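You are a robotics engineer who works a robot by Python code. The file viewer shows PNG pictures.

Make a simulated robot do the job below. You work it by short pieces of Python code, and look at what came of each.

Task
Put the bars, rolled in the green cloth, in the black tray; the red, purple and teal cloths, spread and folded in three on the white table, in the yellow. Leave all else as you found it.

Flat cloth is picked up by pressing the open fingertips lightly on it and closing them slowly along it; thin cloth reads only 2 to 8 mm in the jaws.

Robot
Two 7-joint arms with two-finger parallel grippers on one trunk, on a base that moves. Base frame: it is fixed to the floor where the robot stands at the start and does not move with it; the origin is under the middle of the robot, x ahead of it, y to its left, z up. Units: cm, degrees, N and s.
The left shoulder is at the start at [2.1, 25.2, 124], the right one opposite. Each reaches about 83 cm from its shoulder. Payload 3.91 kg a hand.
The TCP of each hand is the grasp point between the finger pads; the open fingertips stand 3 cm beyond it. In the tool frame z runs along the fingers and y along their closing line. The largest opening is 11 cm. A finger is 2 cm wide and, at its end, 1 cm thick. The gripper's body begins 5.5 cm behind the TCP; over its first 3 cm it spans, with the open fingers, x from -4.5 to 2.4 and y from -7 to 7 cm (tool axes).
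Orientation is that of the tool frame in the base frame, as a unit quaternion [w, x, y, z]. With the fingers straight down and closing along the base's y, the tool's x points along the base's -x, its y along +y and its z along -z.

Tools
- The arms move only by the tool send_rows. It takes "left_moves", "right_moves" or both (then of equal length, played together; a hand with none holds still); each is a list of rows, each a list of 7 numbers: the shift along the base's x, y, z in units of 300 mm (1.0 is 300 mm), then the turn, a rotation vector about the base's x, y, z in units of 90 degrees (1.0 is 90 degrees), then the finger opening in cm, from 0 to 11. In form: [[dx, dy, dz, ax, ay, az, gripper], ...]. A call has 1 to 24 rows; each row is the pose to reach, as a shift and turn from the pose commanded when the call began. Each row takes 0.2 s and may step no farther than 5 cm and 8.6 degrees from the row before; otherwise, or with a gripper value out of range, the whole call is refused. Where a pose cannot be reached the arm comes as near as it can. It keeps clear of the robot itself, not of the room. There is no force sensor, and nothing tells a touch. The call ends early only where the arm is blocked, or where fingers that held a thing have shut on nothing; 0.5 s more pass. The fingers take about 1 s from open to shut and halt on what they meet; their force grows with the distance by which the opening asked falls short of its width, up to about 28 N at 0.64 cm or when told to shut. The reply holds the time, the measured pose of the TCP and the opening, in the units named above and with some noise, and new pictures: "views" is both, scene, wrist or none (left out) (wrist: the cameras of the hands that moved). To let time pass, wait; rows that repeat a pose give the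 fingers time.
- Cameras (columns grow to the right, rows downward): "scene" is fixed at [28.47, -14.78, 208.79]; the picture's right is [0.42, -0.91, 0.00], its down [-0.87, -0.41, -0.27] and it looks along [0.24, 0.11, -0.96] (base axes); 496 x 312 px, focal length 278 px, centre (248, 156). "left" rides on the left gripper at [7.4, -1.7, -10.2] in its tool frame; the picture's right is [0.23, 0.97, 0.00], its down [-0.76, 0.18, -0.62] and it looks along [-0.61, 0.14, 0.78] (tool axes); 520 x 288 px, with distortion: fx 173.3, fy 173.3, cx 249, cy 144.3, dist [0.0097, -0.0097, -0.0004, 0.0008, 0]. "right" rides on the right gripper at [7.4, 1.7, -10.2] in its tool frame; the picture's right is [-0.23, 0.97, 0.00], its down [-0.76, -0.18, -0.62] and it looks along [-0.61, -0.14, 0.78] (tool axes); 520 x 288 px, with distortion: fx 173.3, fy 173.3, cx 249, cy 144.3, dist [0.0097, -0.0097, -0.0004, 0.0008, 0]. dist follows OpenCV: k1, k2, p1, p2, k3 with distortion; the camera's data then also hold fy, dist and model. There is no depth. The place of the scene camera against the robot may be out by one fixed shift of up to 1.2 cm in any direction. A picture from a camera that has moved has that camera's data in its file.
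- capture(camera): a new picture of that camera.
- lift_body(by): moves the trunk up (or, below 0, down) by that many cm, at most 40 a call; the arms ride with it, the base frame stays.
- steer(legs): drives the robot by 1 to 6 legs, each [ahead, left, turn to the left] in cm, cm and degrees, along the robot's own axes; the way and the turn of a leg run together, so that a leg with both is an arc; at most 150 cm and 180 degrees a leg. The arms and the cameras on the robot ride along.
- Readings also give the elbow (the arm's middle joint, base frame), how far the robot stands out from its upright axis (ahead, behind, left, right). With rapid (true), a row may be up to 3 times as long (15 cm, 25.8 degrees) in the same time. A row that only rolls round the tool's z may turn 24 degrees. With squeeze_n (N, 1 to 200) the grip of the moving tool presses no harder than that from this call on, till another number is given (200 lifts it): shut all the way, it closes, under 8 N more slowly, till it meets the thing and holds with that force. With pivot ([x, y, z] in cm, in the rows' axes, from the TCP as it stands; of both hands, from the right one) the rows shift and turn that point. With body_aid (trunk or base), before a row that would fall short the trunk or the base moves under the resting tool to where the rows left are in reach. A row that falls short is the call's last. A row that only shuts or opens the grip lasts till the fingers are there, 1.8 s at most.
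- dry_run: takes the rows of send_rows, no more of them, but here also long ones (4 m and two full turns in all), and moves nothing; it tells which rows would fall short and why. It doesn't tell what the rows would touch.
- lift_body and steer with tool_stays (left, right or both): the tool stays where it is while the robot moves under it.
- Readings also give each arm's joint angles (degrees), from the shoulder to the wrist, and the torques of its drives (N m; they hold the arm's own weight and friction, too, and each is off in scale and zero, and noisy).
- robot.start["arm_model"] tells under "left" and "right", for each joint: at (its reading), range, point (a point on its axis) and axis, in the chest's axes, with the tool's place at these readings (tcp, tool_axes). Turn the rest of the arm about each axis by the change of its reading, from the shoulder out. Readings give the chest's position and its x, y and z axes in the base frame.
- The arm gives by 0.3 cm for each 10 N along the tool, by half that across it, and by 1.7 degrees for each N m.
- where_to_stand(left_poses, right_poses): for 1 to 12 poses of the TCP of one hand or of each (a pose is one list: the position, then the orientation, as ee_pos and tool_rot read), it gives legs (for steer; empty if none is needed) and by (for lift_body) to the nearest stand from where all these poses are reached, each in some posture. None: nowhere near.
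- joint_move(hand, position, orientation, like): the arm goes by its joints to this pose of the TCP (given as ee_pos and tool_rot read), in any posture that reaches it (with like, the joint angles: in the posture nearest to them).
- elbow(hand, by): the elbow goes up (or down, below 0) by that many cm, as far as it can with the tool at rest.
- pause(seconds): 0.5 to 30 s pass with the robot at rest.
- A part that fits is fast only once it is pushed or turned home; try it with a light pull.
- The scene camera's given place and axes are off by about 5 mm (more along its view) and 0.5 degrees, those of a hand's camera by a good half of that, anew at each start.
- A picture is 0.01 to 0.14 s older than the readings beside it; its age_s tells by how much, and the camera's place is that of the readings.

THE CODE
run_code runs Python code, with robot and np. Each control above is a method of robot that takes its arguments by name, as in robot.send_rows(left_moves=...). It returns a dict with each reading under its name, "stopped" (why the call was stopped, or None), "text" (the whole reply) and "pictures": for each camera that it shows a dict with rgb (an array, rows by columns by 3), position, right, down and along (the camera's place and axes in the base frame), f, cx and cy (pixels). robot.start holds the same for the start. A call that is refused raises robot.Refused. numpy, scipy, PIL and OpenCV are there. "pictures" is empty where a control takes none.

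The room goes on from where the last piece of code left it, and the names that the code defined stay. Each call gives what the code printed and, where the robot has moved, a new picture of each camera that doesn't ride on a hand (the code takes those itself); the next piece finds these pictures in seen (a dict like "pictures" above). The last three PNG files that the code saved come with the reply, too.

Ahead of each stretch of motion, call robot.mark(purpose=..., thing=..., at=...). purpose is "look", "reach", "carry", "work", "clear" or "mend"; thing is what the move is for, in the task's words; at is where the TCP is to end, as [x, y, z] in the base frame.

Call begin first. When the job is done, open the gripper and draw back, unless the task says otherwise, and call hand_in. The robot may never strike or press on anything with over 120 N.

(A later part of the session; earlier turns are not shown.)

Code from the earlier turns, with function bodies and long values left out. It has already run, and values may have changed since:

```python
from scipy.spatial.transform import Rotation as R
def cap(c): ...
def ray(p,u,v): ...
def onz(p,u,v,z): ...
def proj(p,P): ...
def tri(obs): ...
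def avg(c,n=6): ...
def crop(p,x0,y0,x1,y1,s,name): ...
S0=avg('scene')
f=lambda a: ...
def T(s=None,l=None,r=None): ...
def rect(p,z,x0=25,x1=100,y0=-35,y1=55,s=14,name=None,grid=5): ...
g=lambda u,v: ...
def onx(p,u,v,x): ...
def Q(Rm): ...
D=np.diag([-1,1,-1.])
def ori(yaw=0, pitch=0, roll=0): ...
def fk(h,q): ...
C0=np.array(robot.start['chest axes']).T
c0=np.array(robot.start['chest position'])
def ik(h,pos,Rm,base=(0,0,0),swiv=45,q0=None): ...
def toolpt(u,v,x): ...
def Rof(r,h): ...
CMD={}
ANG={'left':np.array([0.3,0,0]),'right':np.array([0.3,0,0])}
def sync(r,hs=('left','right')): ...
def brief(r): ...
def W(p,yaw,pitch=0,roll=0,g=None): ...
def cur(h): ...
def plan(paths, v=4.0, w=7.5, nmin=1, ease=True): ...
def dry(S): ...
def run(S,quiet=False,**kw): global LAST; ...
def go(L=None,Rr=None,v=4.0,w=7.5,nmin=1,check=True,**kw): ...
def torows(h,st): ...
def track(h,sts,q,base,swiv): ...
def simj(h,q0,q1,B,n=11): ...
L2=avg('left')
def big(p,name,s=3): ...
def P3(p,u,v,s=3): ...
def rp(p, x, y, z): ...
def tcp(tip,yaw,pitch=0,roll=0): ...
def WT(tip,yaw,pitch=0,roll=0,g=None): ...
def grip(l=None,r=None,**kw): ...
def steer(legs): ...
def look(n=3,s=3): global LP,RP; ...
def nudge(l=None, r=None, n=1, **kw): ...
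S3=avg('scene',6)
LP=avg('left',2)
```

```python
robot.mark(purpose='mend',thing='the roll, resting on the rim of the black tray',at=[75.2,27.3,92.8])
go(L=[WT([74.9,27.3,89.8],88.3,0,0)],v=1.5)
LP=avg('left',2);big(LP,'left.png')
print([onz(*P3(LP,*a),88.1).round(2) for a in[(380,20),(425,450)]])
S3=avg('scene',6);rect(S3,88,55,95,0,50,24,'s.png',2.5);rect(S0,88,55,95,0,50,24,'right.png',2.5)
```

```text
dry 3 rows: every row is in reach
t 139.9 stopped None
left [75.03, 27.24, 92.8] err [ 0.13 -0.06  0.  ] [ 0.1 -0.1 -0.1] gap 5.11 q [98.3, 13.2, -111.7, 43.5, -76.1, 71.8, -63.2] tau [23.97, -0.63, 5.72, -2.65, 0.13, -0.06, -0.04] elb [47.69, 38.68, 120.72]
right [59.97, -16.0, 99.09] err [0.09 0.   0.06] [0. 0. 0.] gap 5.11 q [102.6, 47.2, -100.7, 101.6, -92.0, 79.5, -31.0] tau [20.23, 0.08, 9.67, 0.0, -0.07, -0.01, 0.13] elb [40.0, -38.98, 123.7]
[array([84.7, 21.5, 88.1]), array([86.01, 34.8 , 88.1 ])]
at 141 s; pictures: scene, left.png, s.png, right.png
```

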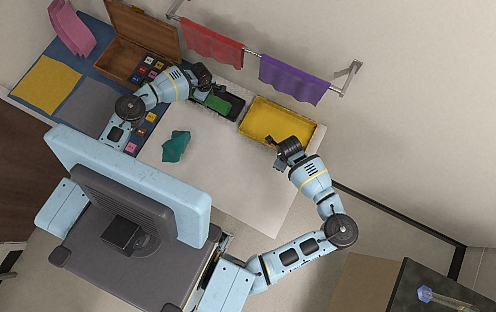

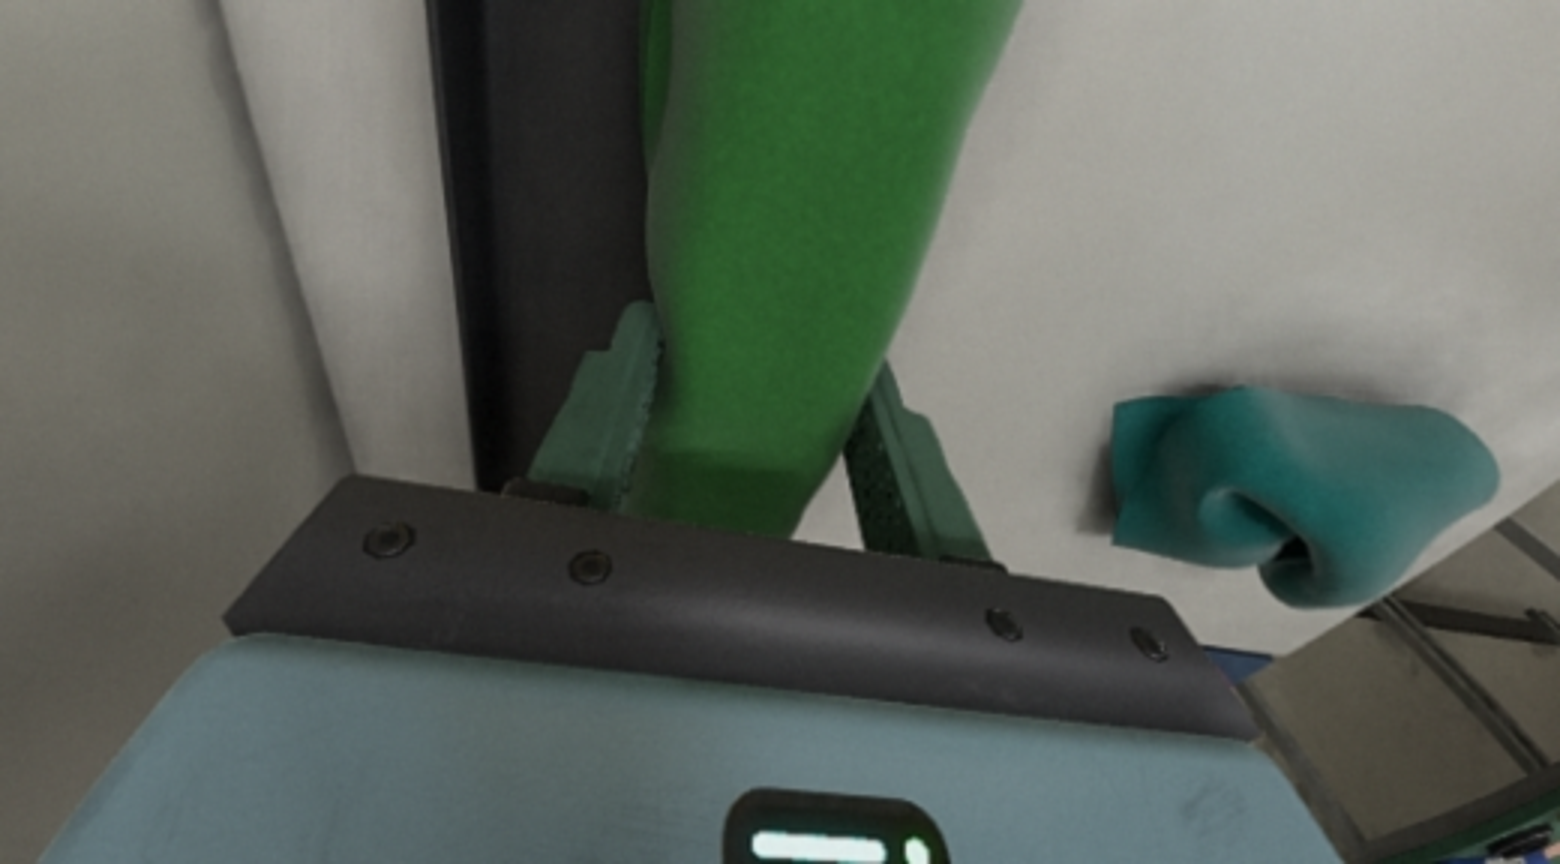

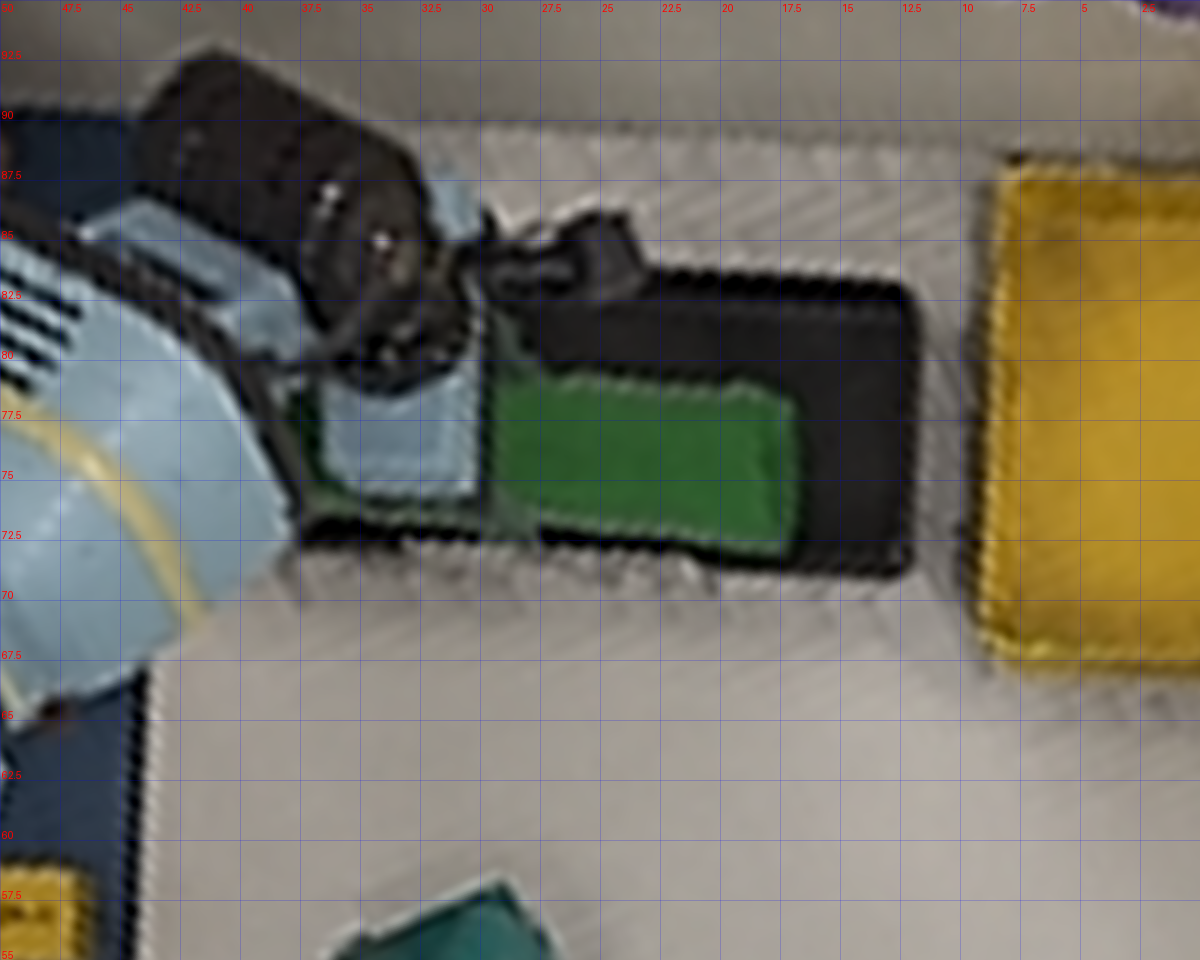

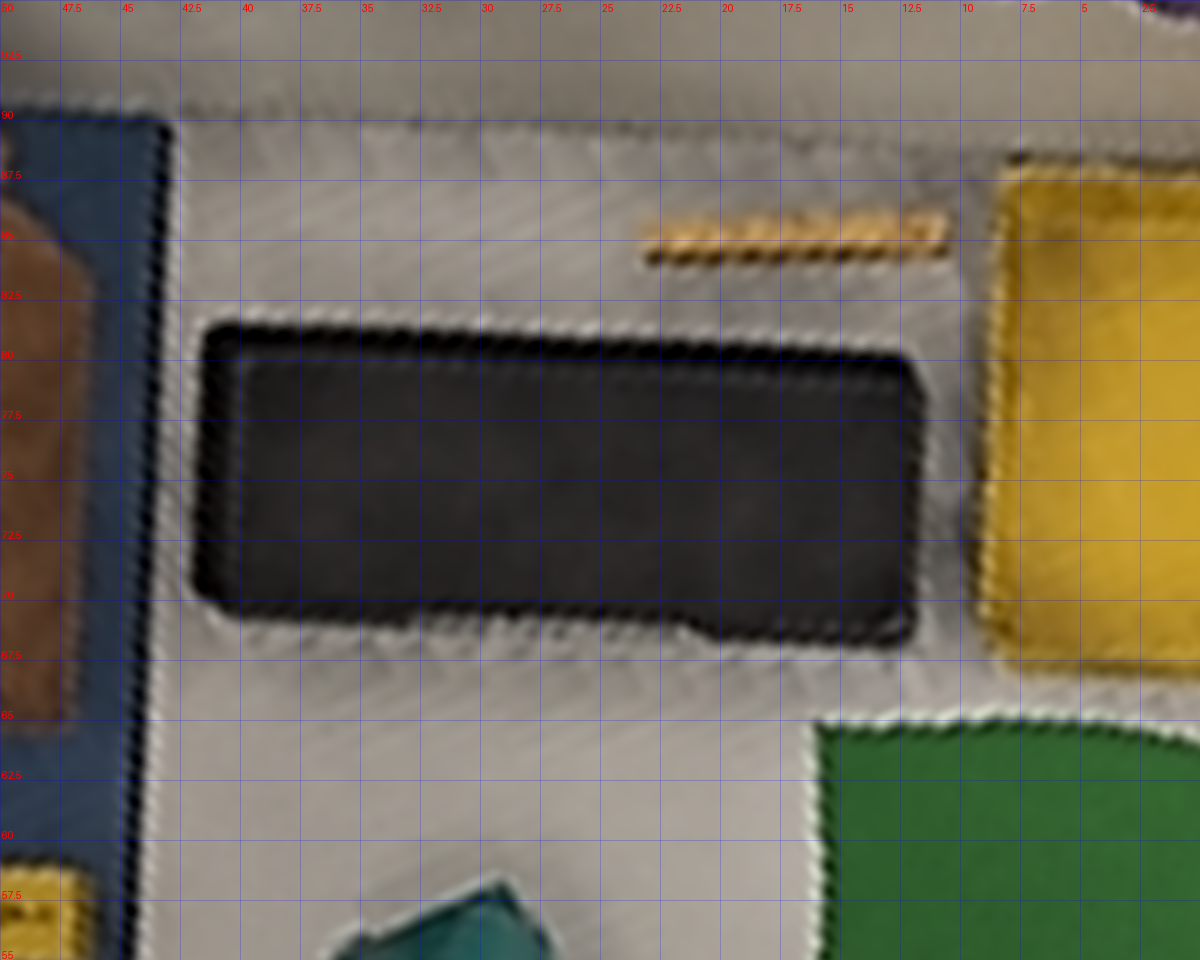

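```python
a=np.array([onz(*P3(LP,*a),88.1) for a in[(428,20),(472,450)]]);print(a.round(2))
xf=np.interp(27.3,a[:,1],a[:,0]);dx=xf-80.55;print(xf,dx)
assert 2.5<dx<4.2
xin=xf-11.7+0.35   # inner face of near wall
c=xin+3.45*np.cos(np.radians(15))+0.25  # tip centre with near finger at the wall
robot.mark(purpose='mend',thing='the black tray, back to its place',at=list(tcp([c-dx,27.3,88.2],88.3,15)))
go(L=[WT([c+.5,27.3,89.9],88.3,12,0),WT([c+.6,27.3,88.2],88.3,15,0),WT([c-dx,27.3,88.2],88.3,15,0)],v=[1.5,1,.7])
LP=avg('left',2);big(LP,'left.png')
S3=avg('scene',6);rect(S3,88,55,95,0,50,24,'s.png',2.5)
```

```text
[[83.62 21.29 88.1 ]
 [84.26 34.45 88.1 ]]
83.9161732264292 3.366173226429197
dry 10 rows: every row is in reach
t 143.6 stopped None
left [72.08, 27.27, 91.07] err [ 0.07 -0.03 -0.03] [-0.2 -0.2  0. ] gap 4.97 q [104.1, 24.3, -121.0, 74.4, -93.2, 51.6, -37.3] tau [21.8, 0.3, 6.94, -1.69, -0.06, -0.14, -0.02] elb [46.19, 45.11, 123.6]
right [59.95, -16.01, 98.98] err [ 0.07 -0.01 -0.05] [0. 0. 0.] gap 5.11 q [102.5, 47.1, -100.7, 101.5, -92.0, 79.4, -31.0] tau [20.29, 0.44, 9.52, -0.15, -0.05, 0.02, 0.14] elb [40.1, -38.99, 123.6]
at 144 s; pictures: scene, left.png, s.png
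```

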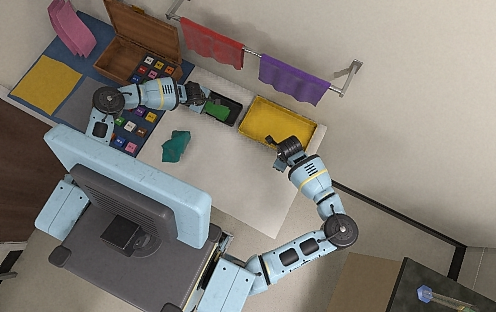

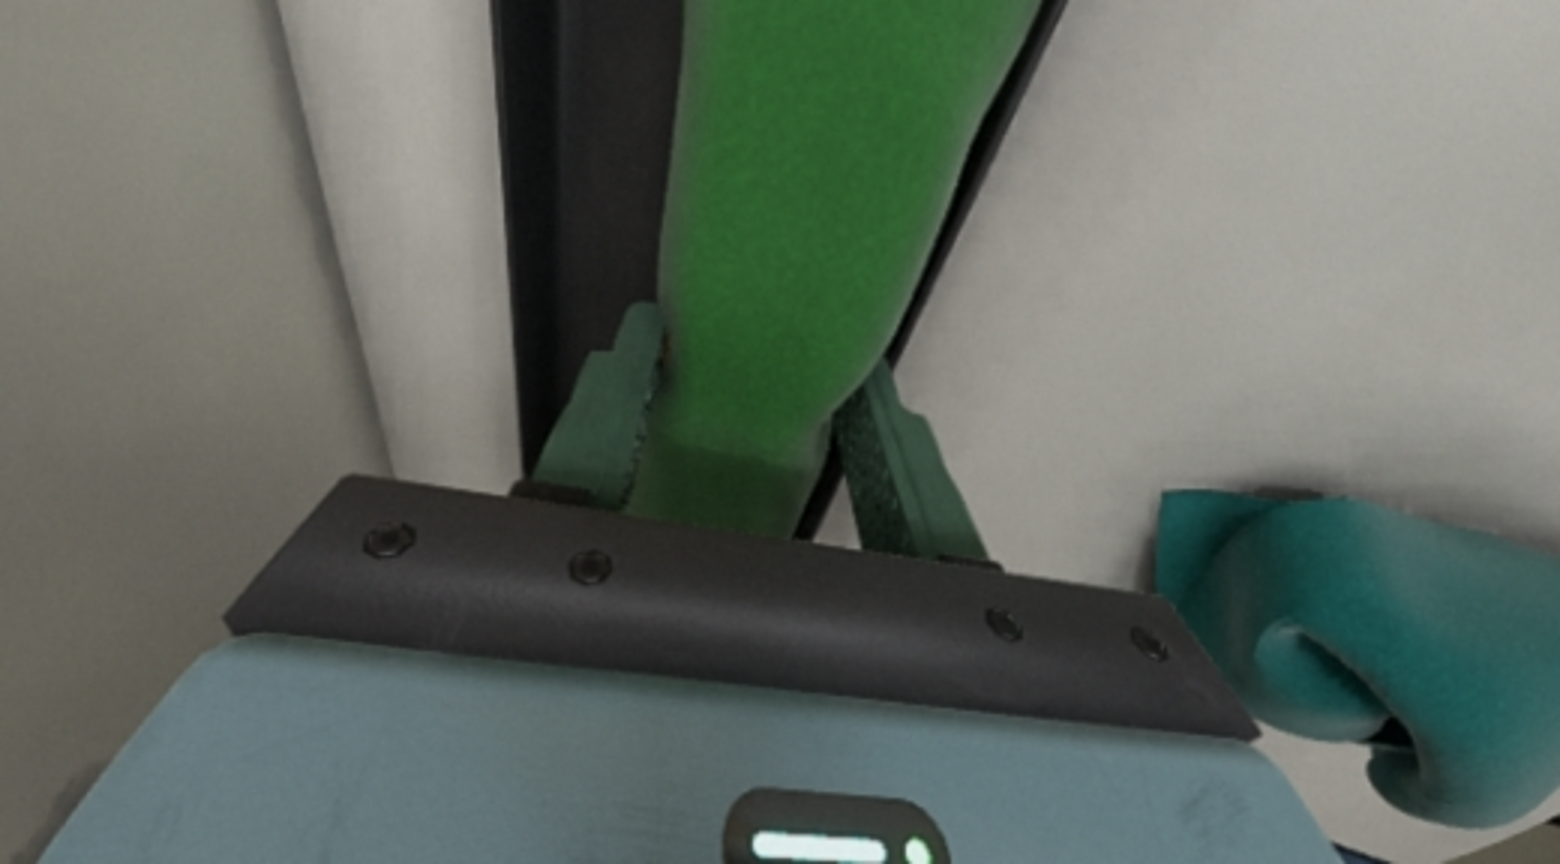

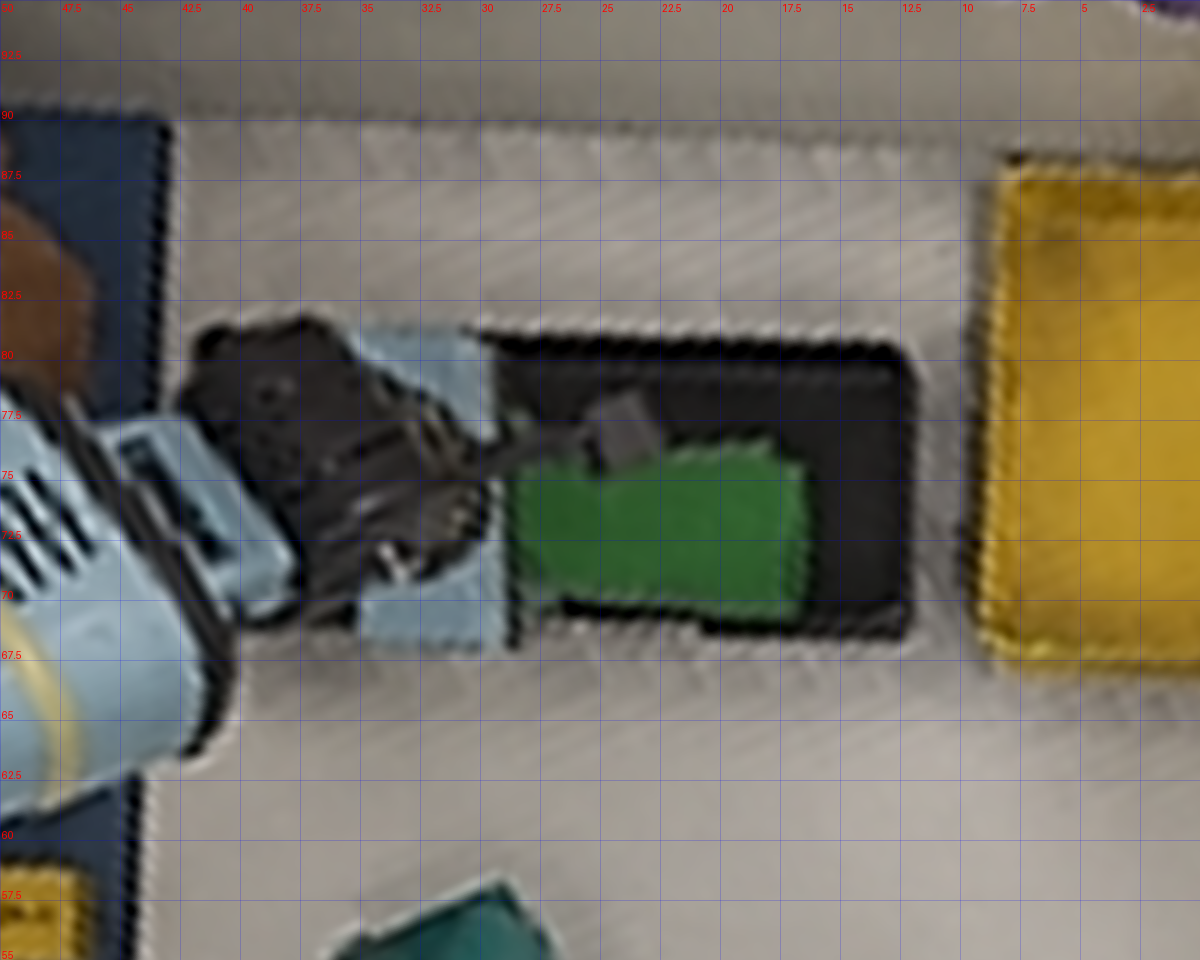

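```python
robot.mark(purpose='carry',thing='the roll into the black tray',at=[75.4,27.3,88.9])
go(L=[WT([73.3,27.3,88.5],88.3,4,0),WT([74.5,27.3,87.5],88.3,-2,0),WT([75.4,27.3,85.95],88.3,0,0)],v=.7,w=4)
LP=avg('left',2);big(LP,'left.png')
S3=avg('scene',6);rect(S3,88,55,95,0,50,24,'s.png',2.5)
```

```text
dry 8 rows: every row is in reach
t 145.4 stopped None
left [75.47, 27.26, 89.01] err [ 0.07 -0.04  0.06] [-0.2 -0.2 -0. ] gap 4.97 q [93.6, 8.9, -112.9, 33.7, -74.1, 69.4, -68.4] tau [23.54, 0.17, 4.06, -2.15, -0.03, -0.25, 0.04] elb [47.6, 36.19, 117.91]
right [59.93, -15.99, 99.01] err [ 0.05  0.01 -0.02] [0. 0. 0.] gap 5.11 q [102.5, 47.1, -100.7, 101.5, -92.0, 79.4, -31.0] tau [20.29, 0.71, 9.35, -0.09, -0.03, 0.02, 0.05] elb [40.1, -38.99, 123.6]
at 146 s; pictures: scene, left.png, s.png
```

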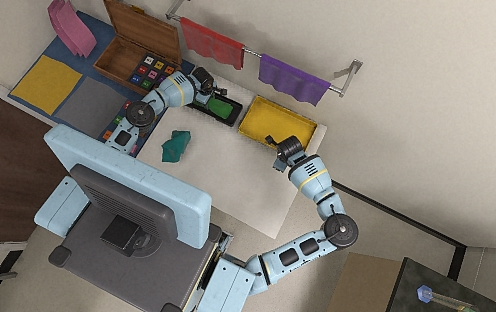

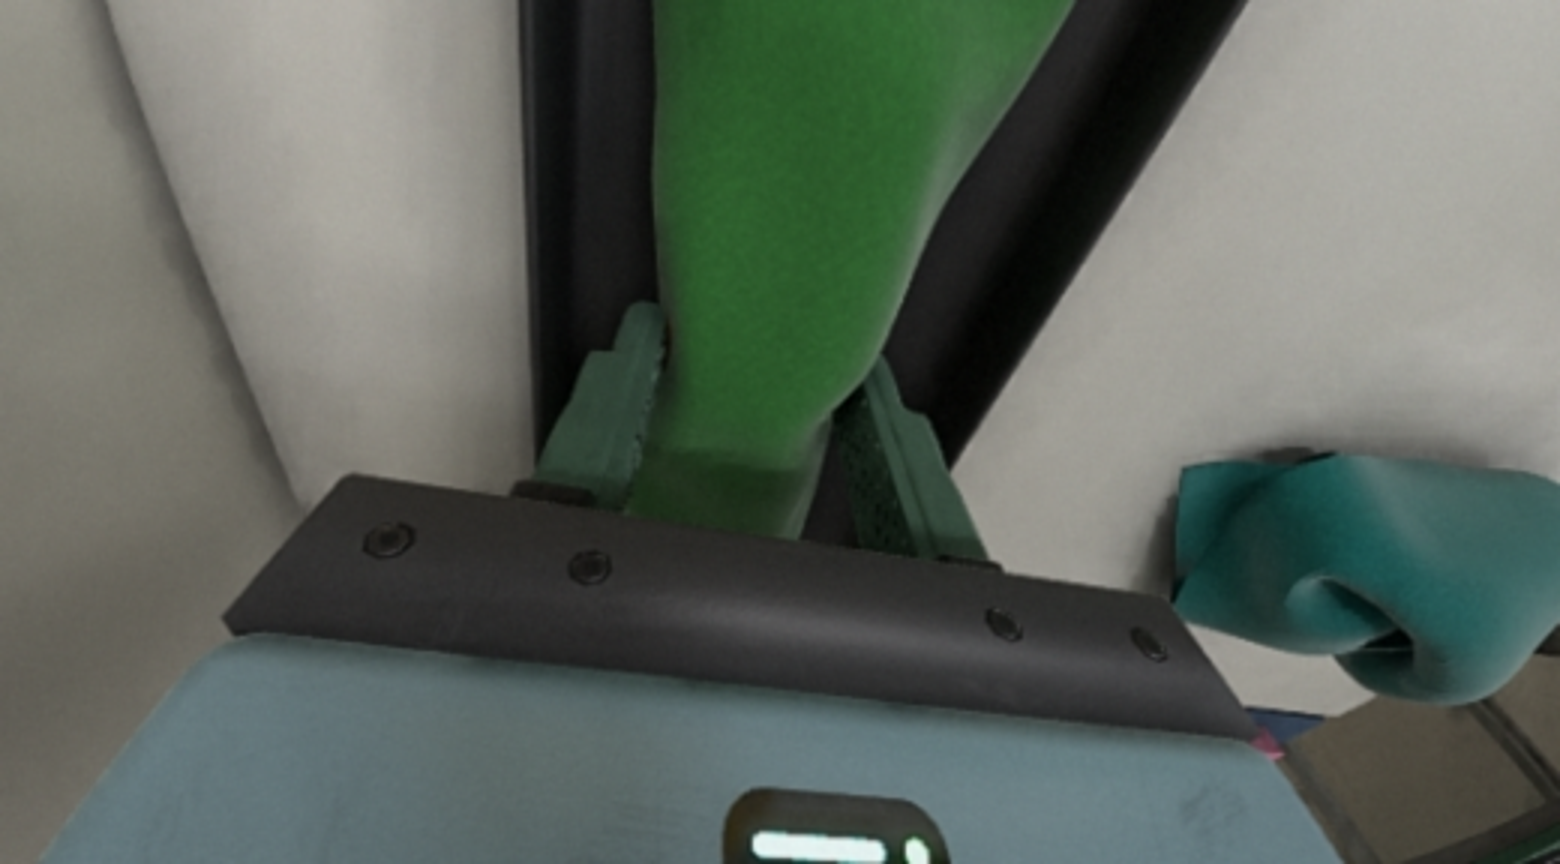

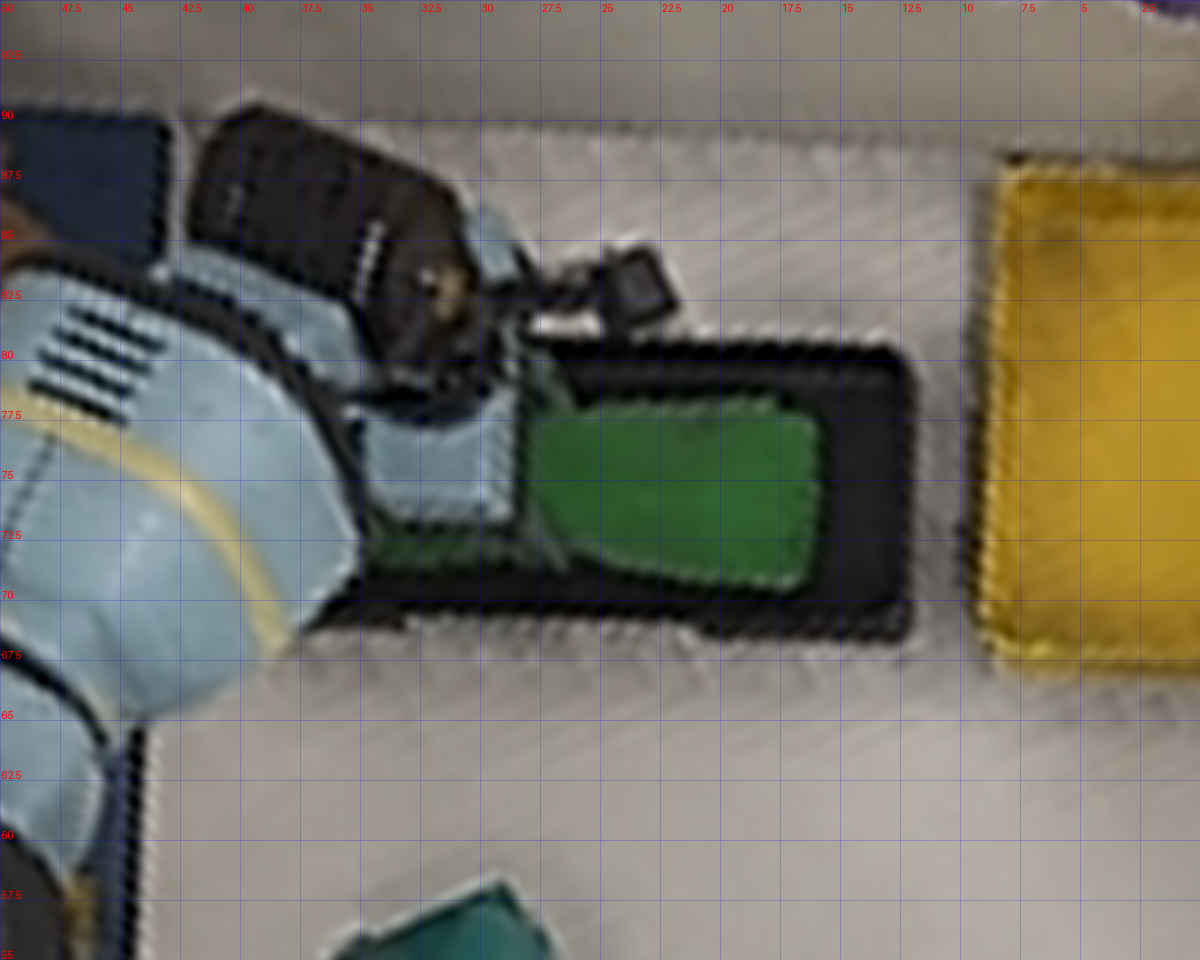

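```python
robot.mark(purpose='clear',thing='the roll in the black tray',at=[66,27,102])
grip(l=6.8,squeeze_n=200,quiet=True)
go(L=[WT([75.2,27.3,90.5],88.3,2,0,6.8),WT([72,27.3,95],88.3,10,0,5.5)],v=[1.5,2.5])
LP=avg('left',3);big(LP,'left.png')
S3=avg('scene',6);rect(S3,87,55,95,0,50,24,'s.png',2.5)
```

```text
dry 6 rows: every row is in reach
t 148.5 stopped None
left [71.53, 27.34, 97.87] err [ 0.05  0.04 -0.08] [-0.2  0.1  0.1] gap 5.49 q [110.4, 25.4, -118.4, 75.4, -83.5, 61.5, -43.2] tau [20.83, -0.99, 7.42, -2.36, 0.01, -0.19, -0.03] elb [45.81, 45.69, 127.3]
right [59.96, -15.99, 98.95] err [ 0.08  0.01 -0.08] [0.  0.2 0. ] gap 5.11 q [102.3, 47.0, -100.8, 101.4, -92.0, 79.3, -31.1] tau [21.39, 1.48, 10.09, 0.03, -0.04, 0.06, 0.1] elb [40.11, -38.99, 123.72]
at 148 s; pictures: scene, left.png, s.png
```

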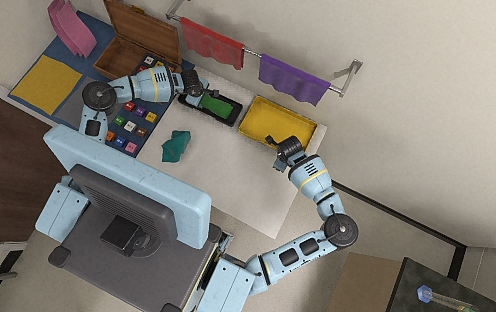

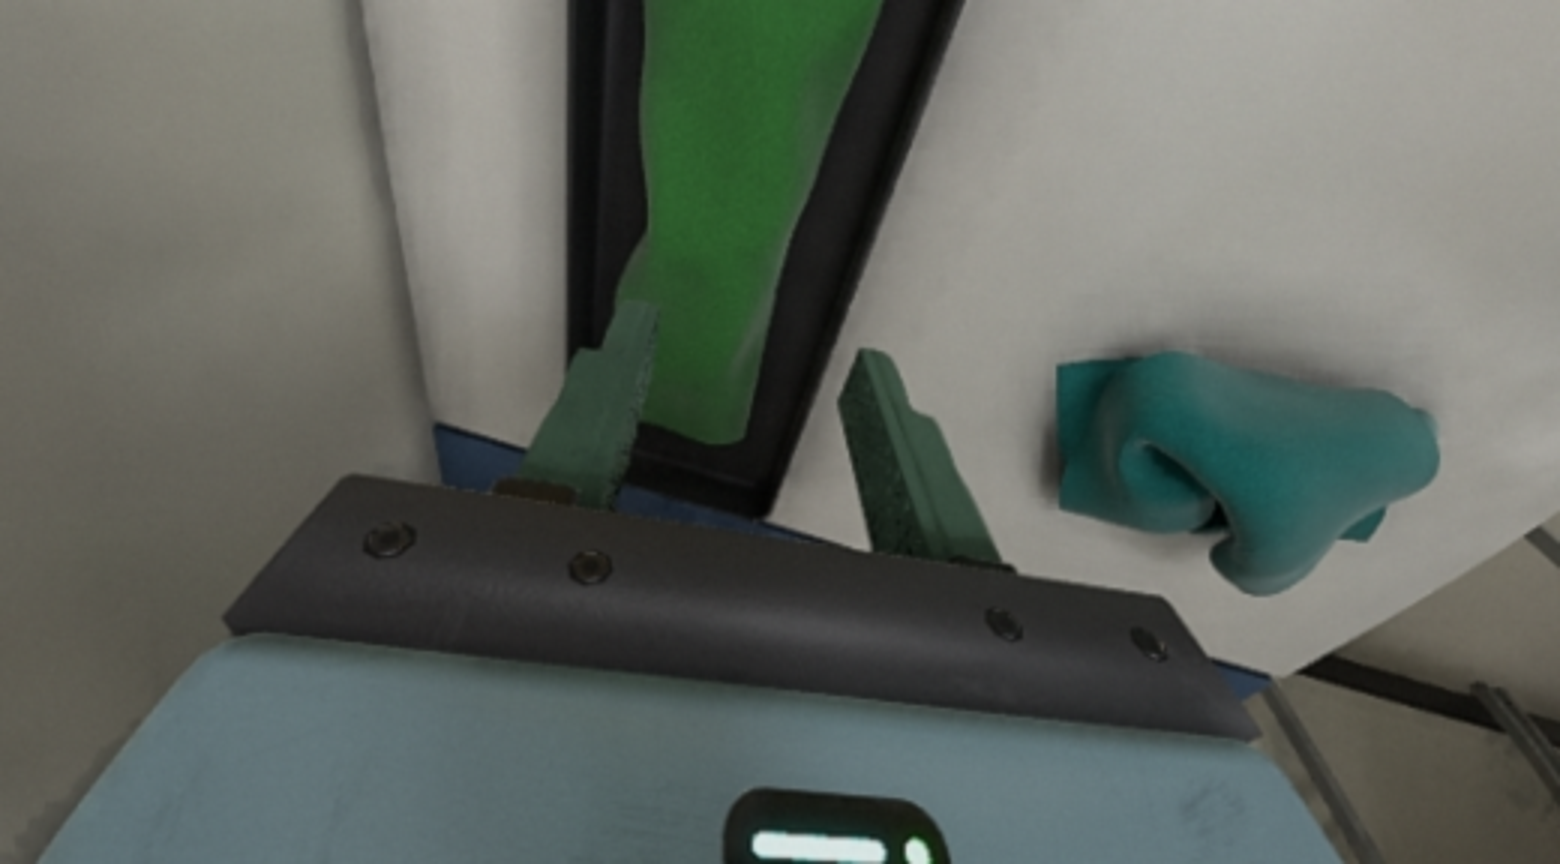

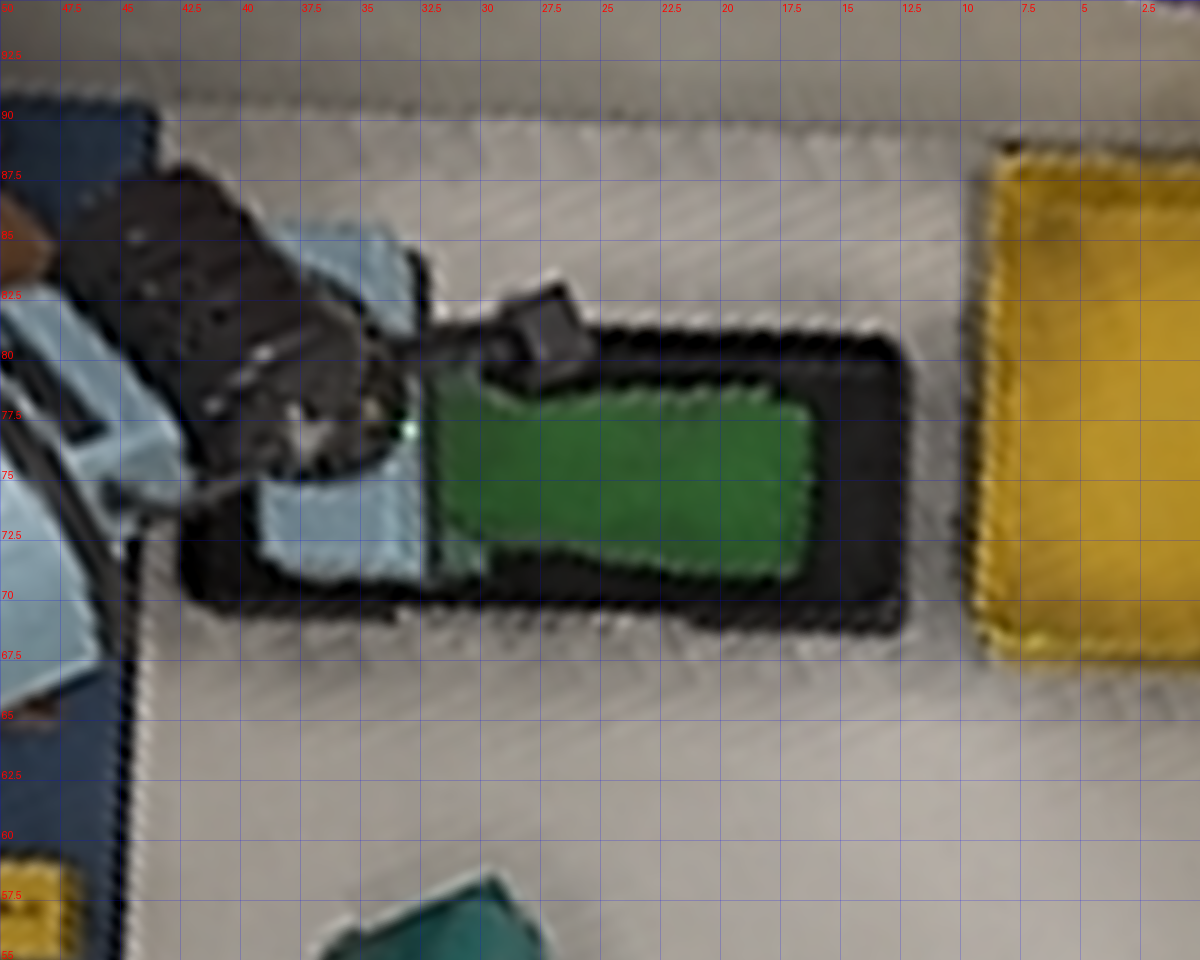

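```python
B=(12.8,8.4,0)
def simj(h,q0,q1,B,n=11):
    for s in np.linspace(0,1,n):
        q=np.array(q0)*(1-s)+np.array(q1)*s;p,Rm,pts,_=fk(h,q);c=c0+np.array(B)
        cam=p+Rm@np.array([9,0,-11]);tip=p+3*Rm[:,2]
        print(round(s,1),'tip',(C0@tip+c).round(0),'cam',(C0@cam+c).round(0),'wrist',(C0@pts[5]+c).round(0),'elb',(C0@pts[3]+c).round(0))
PL=tcp([69,34,112],-92,118);PR=tcp([69,12,112],88,118)
for sw in(45,65):
  ql,c=ik('left',PL,ori(-92,118),B,sw,q0=np.array([50,30,-50,100,-70,-45,20.]));print(ql,c)
  qr,c=ik('right',PR,ori(88,118),B,sw,q0=np.array([55,0,-50,80,-110,-50,35.]));print(qr,c)
simj('left',LAST['left_joint angles'],ql,B)
simj('right',LAST['right_joint angles'],qr,B)
```

```text
[ 26.  35. -31. 111. -82. -38.  14.] 0.0
[ 42.  -1. -56.  88. -89. -56.   2.] 0.0
[ 40.  47. -52. 111. -74. -55.  19.] 0.0
[ 54.   5. -71.  88. -76. -70.   4.] 0.0
0.0 tip [72. 27. 95.] cam [ 69.  18. 108.] wrist [ 68.  27. 116.] elb [ 46.  45. 127.]
0.1 tip [71. 20. 92.] cam [ 68.  15. 108.] wrist [ 66.  26. 113.] elb [ 46.  47. 123.]
0.2 tip [70. 14. 92.] cam [ 68.  14. 109.] wrist [ 65.  26. 110.] elb [ 45.  48. 120.]
0.3 tip [69. 10. 94.] cam [ 67.  15. 110.] wrist [ 63.  26. 108.] elb [ 44.  49. 117.]
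0.4 tip [69.  8. 96.] cam [ 67.  17. 111.] wrist [ 61.  26. 106.] elb [ 42.  50. 114.]
0.5 tip [ 70.   8. 100.] cam [ 67.  20. 111.] wrist [ 59.  27. 105.] elb [ 41.  51. 111.]
0.6 tip [ 70.  10. 103.] cam [ 66.  25. 111.] wrist [ 57.  28. 104.] elb [ 38.  52. 109.]
0.7 tip [ 71.  15. 106.] cam [ 65.  29. 110.] wrist [ 55.  29. 103.] elb [ 36.  53. 107.]
0.8 tip [ 72.  20. 109.] cam [ 62.  34. 109.] wrist [ 53.  31. 102.] elb [ 33.  54. 105.]
0.9 tip [ 71.  27. 111.] cam [ 60.  39. 107.] wrist [ 51.  32. 102.] elb [ 31.  55. 104.]
1.0 tip [ 69.  34. 112.] cam [ 56.  43. 105.] wrist [ 50.  34. 102.] elb [ 28.  56. 103.]
0.0 tip [ 60. -16.  96.] cam [ 60.  -7. 110.] wrist [ 60. -16. 118.] elb [ 40. -39. 123.]
0.1 tip [61. -7. 94.] cam [ 61.  -2. 110.] wrist [ 60. -13. 116.] elb [ 41. -37. 121.]
0.2 tip [62.  1. 95.] cam [ 62.   2. 112.] wrist [ 60. -10. 114.] elb [ 42. -35. 119.]
0.3 tip [63.  9. 97.] cam [ 62.   4. 113.] wrist [ 59.  -7. 112.] elb [ 43. -33. 117.]
0.4 tip [ 63.  15. 100.] cam [ 62.   6. 114.] wrist [ 58.  -4. 110.] elb [ 44. -31. 114.]
0.5 tip [ 64.  19. 104.] cam [ 62.   7. 115.] wrist [ 57.  -1. 108.] elb [ 44. -29. 111.]
0.6 tip [ 65.  21. 108.] cam [ 62.   6. 115.] wrist [ 56.   2. 106.] elb [ 43. -26. 109.]
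0.7 tip [ 67.  21. 112.] cam [ 62.   5. 114.] wrist [ 54.   4. 105.] elb [ 42. -24. 106.]
0.8 tip [ 68.  19. 114.] cam [ 61.   4. 112.] wrist [ 53.   7. 103.] elb [ 41. -22. 104.]
0.9 tip [ 69.  16. 114.] cam [ 59.   3. 109.] wrist [ 51.   9. 102.] elb [ 40. -19. 102.]
1.0 tip [ 69.  12. 112.] cam [ 57.   3. 105.] wrist [ 50.  12. 101.] elb [ 38. -17. 100.]
at 148 s; pictures: none, as the robot has not moved
```

```python
def jmove(h,w,like):
    r=robot.joint_move(hand=h,position=[float(x) for x in w[:3]],orientation=[float(x) for x in Q(ori(*w[3:6]))],like=[float(x) for x in like])
    globals()['LAST']=r;ANG[h]=np.array(w[3:6]);CMD[h]=(np.array(w[:3]),ori(*w[3:6]));brief(r);return r
robot.mark(purpose='reach',thing='the red cloth',at=list(PL))
jmove('left',W(PL,-92,118),[30,38,-36,111,-80,-42,15])
robot.mark(purpose='reach',thing='the red cloth',at=list(PR))
jmove('right',W(PR,88,118),[45,0,-60,88,-86,-59,2])
look(3)
```

```text
Traceback (most recent call last):
  File "code63", line 6, in <module>
    jmove('left',W(PL,-92,118),[30,38,-36,111,-80,-42,15])
    ~~~~~^^^^^^^^^^^^^^^^^^^^^^^^^^^^^^^^^^^^^^^^^^^^^^^^^
  File "code63", line 3, in jmove
    r=robot.joint_move(hand=h,position=[float(x) for x in w[:3]],orientation=[float(x) for x in Q(ori(*w[3:6]))],like=[float(x) for x in like])
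Refused: it found no way there; nothing moved
at 148 s; pictures: scene
```

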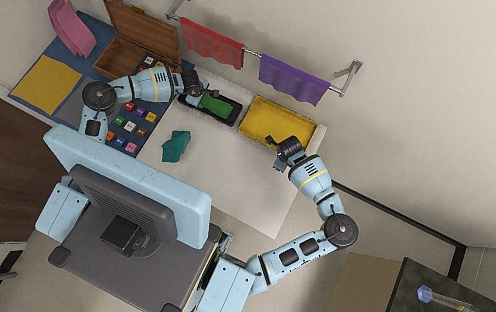

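```python
def angs(Rm):
    # inverse of ori: Rm = Rx(roll) Ry(-pitch) Rz(yaw) D
    a=R.from_matrix(Rm@D.T).as_euler('XYZ',degrees=True);return a[2],-a[1],a[0]
def dev(h,q0,q1,B):
    P=np.array([C0@fk(h,np.array(q0)*(1-s)+np.array(q1)*s)[0]+c0+B for s in np.linspace(0,1,21)])
    d=P[-1]-P[0];t=np.clip((P-P[0])@d/(d@d),0,1);return np.linalg.norm(P-P[0]-t[:,None]*d,axis=1).max().round(1),(min(P[0,2],P[-1,2])-P[:,2].min()).round(1),P[:,0].max().round(1)
q0=np.array(LAST['left_joint angles'])
for q1 in([30,38,-36,111,-80,-42,15],[20,20,-15,108,-90,-25,5],[15,10,-5,108,-100,-20,10]):
    for s in(.7,.85,1):
        q=q0*(1-s)+np.array(q1)*s;p,Rm,_,_=fk('left',q);print(q.round(),(C0@p+c0+B).round(),(C0@Rm)[:,2].round(2),dev('left',q0,q,np.array(B)))
```

```text
[ 54.  34. -61. 100. -81. -11.  -2.] [ 68.  13. 108.] [ 0.68 -0.71  0.2 ] (np.float64(11.8), np.float64(3.1), np.float64(71.5))
[ 42.  36. -48. 106. -81. -26.   6.] [ 68.  22. 110.] [ 0.83 -0.4   0.39] (np.float64(18.7), np.float64(3.1), np.float64(71.5))
[ 30.  38. -36. 111. -80. -42.  15.] [ 66.  34. 111.] [ 0.88 -0.02  0.48] (np.float64(21.3), np.float64(3.1), np.float64(71.5))
[ 47.  22. -46.  98. -88.   1.  -9.] [ 68.   9. 111.] [ 0.63 -0.73  0.28] (np.float64(14.1), np.float64(2.6), np.float64(71.5))
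[ 34.  21. -31. 103. -89. -12.  -2.] [ 70.  21. 111.] [ 0.83 -0.36  0.43] (np.float64(23.1), np.float64(2.6), np.float64(71.5))
[ 20.  20. -15. 108. -90. -25.   5.] [ 67.  36. 109.] [0.89 0.08 0.45] (np.float64(28.1), np.float64(2.6), np.float64(71.5))
[ 44.  15. -39.  98. -95.   4.  -6.] [ 68.   8. 113.] [ 0.64 -0.69  0.34] (np.float64(16.1), np.float64(2.4), np.float64(71.5))
[ 29.  12. -22. 103. -98.  -8.   2.] [ 70.  22. 112.] [ 0.85 -0.28  0.45] (np.float64(26.5), np.float64(2.4), np.float64(71.5))
[  15.   10.   -5.  108. -100.  -20.   10.] [ 66.  39. 107.] [0.88 0.2  0.43] (np.float64(31.7), np.float64(2.4), np.float64(71.5))
at 148 s; pictures: none, as the robot has not moved
```

```python
def wq(h,q):
    C=np.array(LAST['chest axes']).T;c=np.array(LAST['chest position'])
    p,Rm,_,_=fk(h,q);return W(C@p+c,*angs(C@Rm))
for q in([44,36,-50,105,-81,-24,5],[48,35,-54,103,-81,-19,2]):
    w=wq('left',q);print(w.round(1))
    try:
        robot.mark(purpose='reach',thing='the red cloth',at=list(w[:3]))
        jmove('left',w,q);break
    except robot.Refused as e: print(e)
```

```text
[  68.6   21.2  110.4  118.    54.4 -129.9    nan]
it found no way there; nothing moved
[  68.7   17.9  109.7  121.6   50.3 -120.     nan]
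it found no way there; nothing moved
at 148 s; pictures: scene
```

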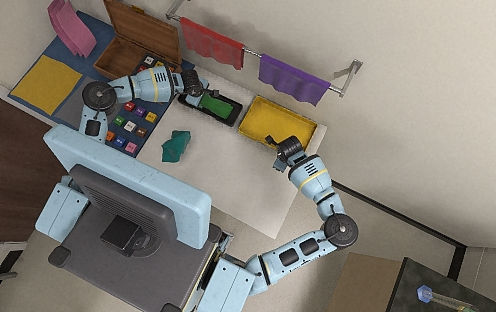

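```python
def ori(yaw=0,pitch=0,roll=0):
    return (R.from_euler('y',-pitch,degrees=True)*R.from_euler('x',roll,degrees=True)*R.from_euler('z',yaw,degrees=True)).as_matrix()@D
def angs(Rm):
    a=R.from_matrix(Rm@D.T).as_euler('YXZ',degrees=True);return a[2],-a[0],a[1]
def jpath(h,q1,n=6):
    q0=np.array(LAST[h+'_joint angles']);ws=[wq(h,q0+(np.array(q1)-q0)*s) for s in np.linspace(0,1,n+1)[1:]]
    a=np.array(ws);a[:,3]=np.unwrap(np.r_[ANG[h][0],a[:,3]],period=360)[1:];return list(a)
wl=jpath('left',[40,47,-52,111,-74,-55,19]);print(np.array(wl).round())
y=wl[-1][3];y=round((y+90)/360)*360-90
dry(plan({'left':wl}))
dry(plan({'left':wl+[WT([80,34,118],y,130),WT([55,20,118],y,70),WT([40,17,88],y,30),WT([50,17,88],y,0)]}))
wr=jpath('right',[54,5,-71,88,-76,-70,4]);print(np.array(wr).round())
y=wr[-1][3];y=round((y-90)/360)*360+90
dry(plan({'right':wr}))
dry(plan({'right':wr+[WT([80,13,118],y,130),WT([55,0,118],y,70),WT([40,-3,88],y,30),WT([50,-3,88],y,0)]}))
```

```text
[[ 69.  18.  95. 103.  14. -26.  nan]
 [ 68.  12.  97. 130.  29. -49.  nan]
 [ 68.  11. 101. 182.  66. -57.  nan]
 [ 69.  16. 105. 228.  99. -45.  nan]
 [ 69.  24. 109. 253. 112. -23.  nan]
 [ 66.  35. 111. 268. 118.   0.  nan]]
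dry 35 rows: every row is in reach
dry 71 rows: left hand would fall short: row 19, 20, 21, 22, 23 (row 19: joint 4 at its end (1 is at the shoulder); short by 4.8 cm and 17.0 degrees; another posture of the arm reaches the last pose; with body_aid the robot looks for a place from which the rows are in reach)
[[  62.   -3.   98.  -99.    7.   26.   nan]
 [  63.    9.  100. -116.   19.   52.   nan]
 [  63.   17.  105. -170.   64.   69.   nan]
 [  65.   19.  110. -235.  117.   56.   nan]
 [  66.   17.  113. -258.  124.   29.   nan]
 [  67.   12.  111. -272.  118.    0.   nan]]
dry 39 rows: every row is in reach
dry 76 rows: right hand would fall short: row 20, 21, 22, 23, 24 (row 20: joint 4 at its end (1 is at the shoulder); short by 5.4 cm and 16.0 degrees; another posture of the arm reaches the last pose; with body_aid the robot looks for a place from which the rows are in reach)
at 148 s; pictures: scene
```

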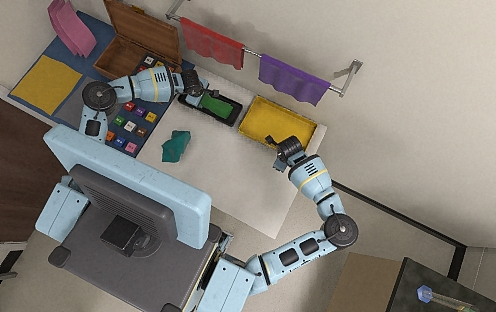

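```python
y=270
dry(plan({'left':wl+[WT([80,34,118],y,130),WT([68,25,118],y,70),WT([55,17,105],y,20),WT([40,17,86],y,0),WT([62,17,86],y,-25)]}))
y=-270
dry(plan({'right':wr+[WT([80,13,118],y,130),WT([68,4,118],y,70),WT([55,-4,105],y,20),WT([40,-4,86],y,0),WT([60,-4,86],y,-25)]}))
# same without the swing: straight turn
y=270
dry(plan({'left':[WT([68,30,102],180,50),WT([69,34,112],y,118),WT([80,34,118],y,130),WT([68,25,118],y,70),WT([55,17,105],y,20),WT([40,17,86],y,0)]}))
```

```text
dry 81 rows: every row is in reach
dry 84 rows: every row is in reach
dry 64 rows: left hand would fall short: row 9, 10, 11, 12, 13, 14, 15, 16, 17, 18 (row 9: joint 5 at its end (1 is at the shoulder); short by 1.2 cm and 24.0 degrees; another posture of the arm reaches the last pose; with body_aid the robot looks for a place from which the rows are in reach)
at 148 s; pictures: scene
```

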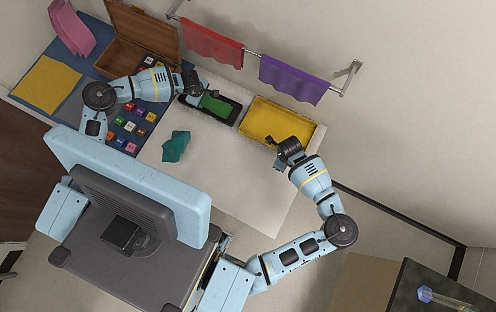

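```python
a=np.array(wl);a[:,2]+=[2,2,2,1,.5,0];a[:,6]=[5,4.5,4,3.5,3,3];wl2=list(a)
y=270
assert dry(plan({'left':wl2+[WT([80,34,118],y,130),WT([68,25,118],y,70),WT([55,17,105],y,20),WT([40,17,86],y,0),WT([62,17,86],y,-25)]}))
robot.mark(purpose='reach',thing='the red cloth',at=list(a[-1,:3]))
go(L=wl2,v=4.5,w=8)
LP=avg('left',3);big(LP,'left.png')
```

```text
dry 81 rows: every row is in reach
dry 33 rows: every row is in reach
t 156.0 stopped None
left [66.46, 34.68, 110.58] err [ 0.12 -0.02 -0.03] [ 0.1 -0.   0.2] gap 3.11 q [49.2, 50.5, -64.3, 110.6, -70.8, -62.2, 21.6] tau [12.9, 5.62, 7.52, 3.6, -0.74, -0.55, -0.02] elb [29.8, 57.7, 106.39]
right [59.94, -16.01, 98.98] err [ 0.06 -0.01 -0.05] [0. 0. 0.] gap 5.11 q [102.3, 47.0, -100.8, 101.4, -92.1, 79.3, -31.1] tau [20.86, 0.33, 9.44, -0.21, -0.04, 0.08, 0.11] elb [39.99, -39.0, 123.7]
at 156 s; pictures: scene, left.png
```

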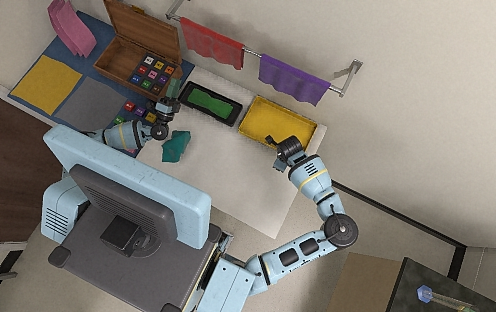

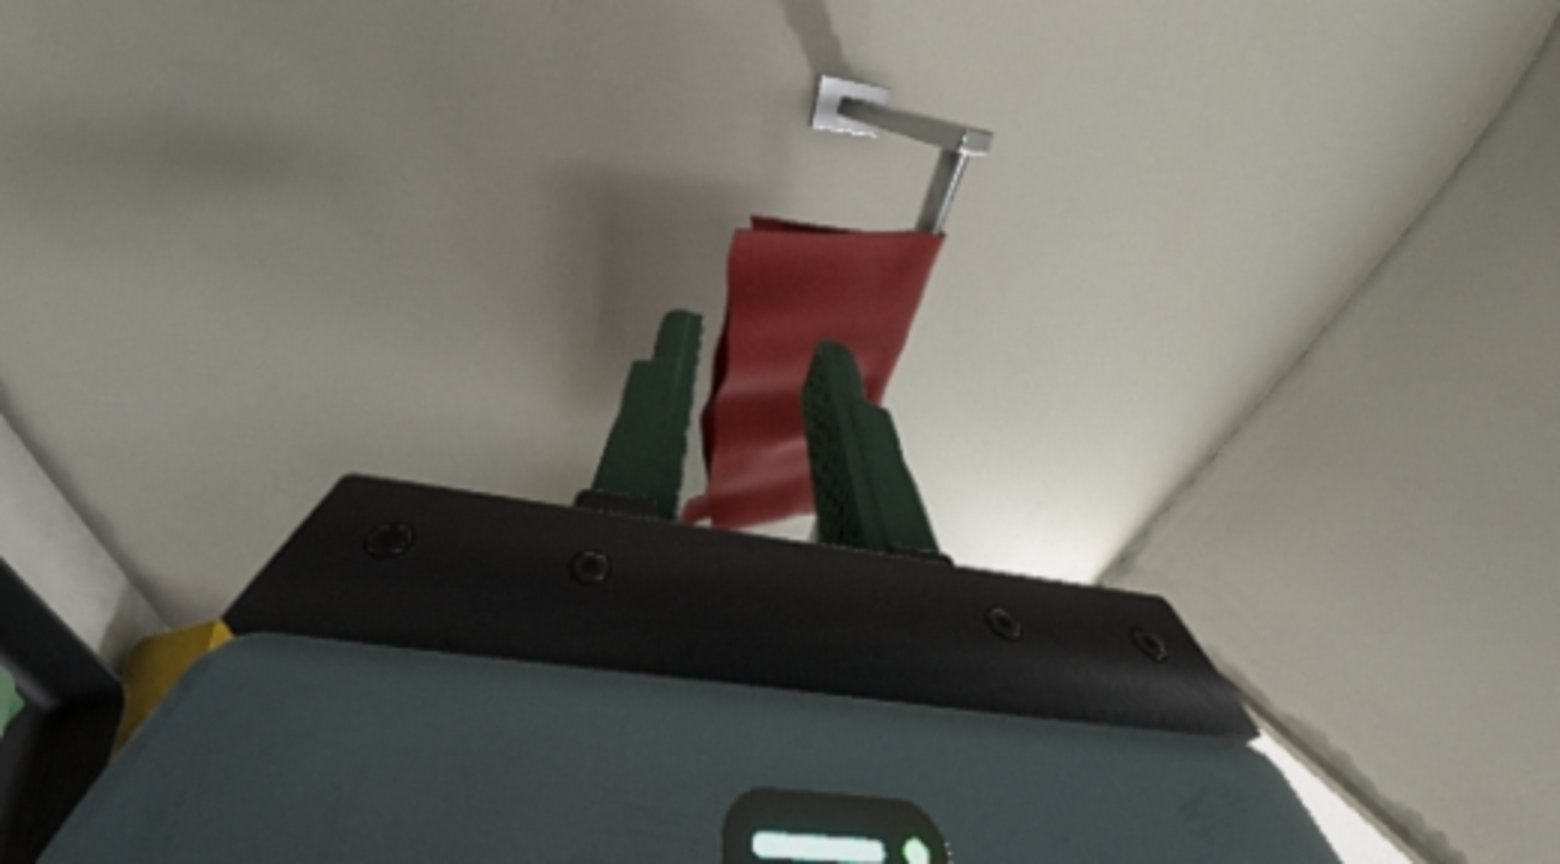

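```python
S4=avg('scene',8);rect(S4,87,60,90,5,50,28,'s.png',2.5)
a=np.array(wr);a[:,6]=[5,4.5,4,3.5,3,3];wr2=list(a)
robot.mark(purpose='reach',thing='the red cloth',at=list(a[-1,:3]))
go(Rr=wr2,v=4.5,w=8)
look(4);LA,RA=LP,RP
```

```text
dry 38 rows: every row is in reach
t 164.8 stopped None
left [66.44, 34.69, 110.56] err [ 0.1  -0.01 -0.05] [ 0.3 -0.1  0.3] gap 3.11 q [49.3, 50.6, -64.2, 110.8, -70.8, -62.1, 21.4] tau [13.49, 5.25, 7.35, 3.89, -0.62, -0.46, -0.04] elb [29.8, 57.71, 106.3]
right [66.63, 11.85, 110.54] err [ 0.05  0.01 -0.1 ] [-0.2  0.   0.1] gap 3.04 q [33.4, -8.5, -43.4, 88.0, -102.1, -43.2, 3.4] tau [16.07, -7.1, 2.32, 7.25, -0.68, 0.15, -0.07] elb [28.93, -9.81, 94.49]
at 165 s; pictures: scene, s.png, left.png, right.png
```

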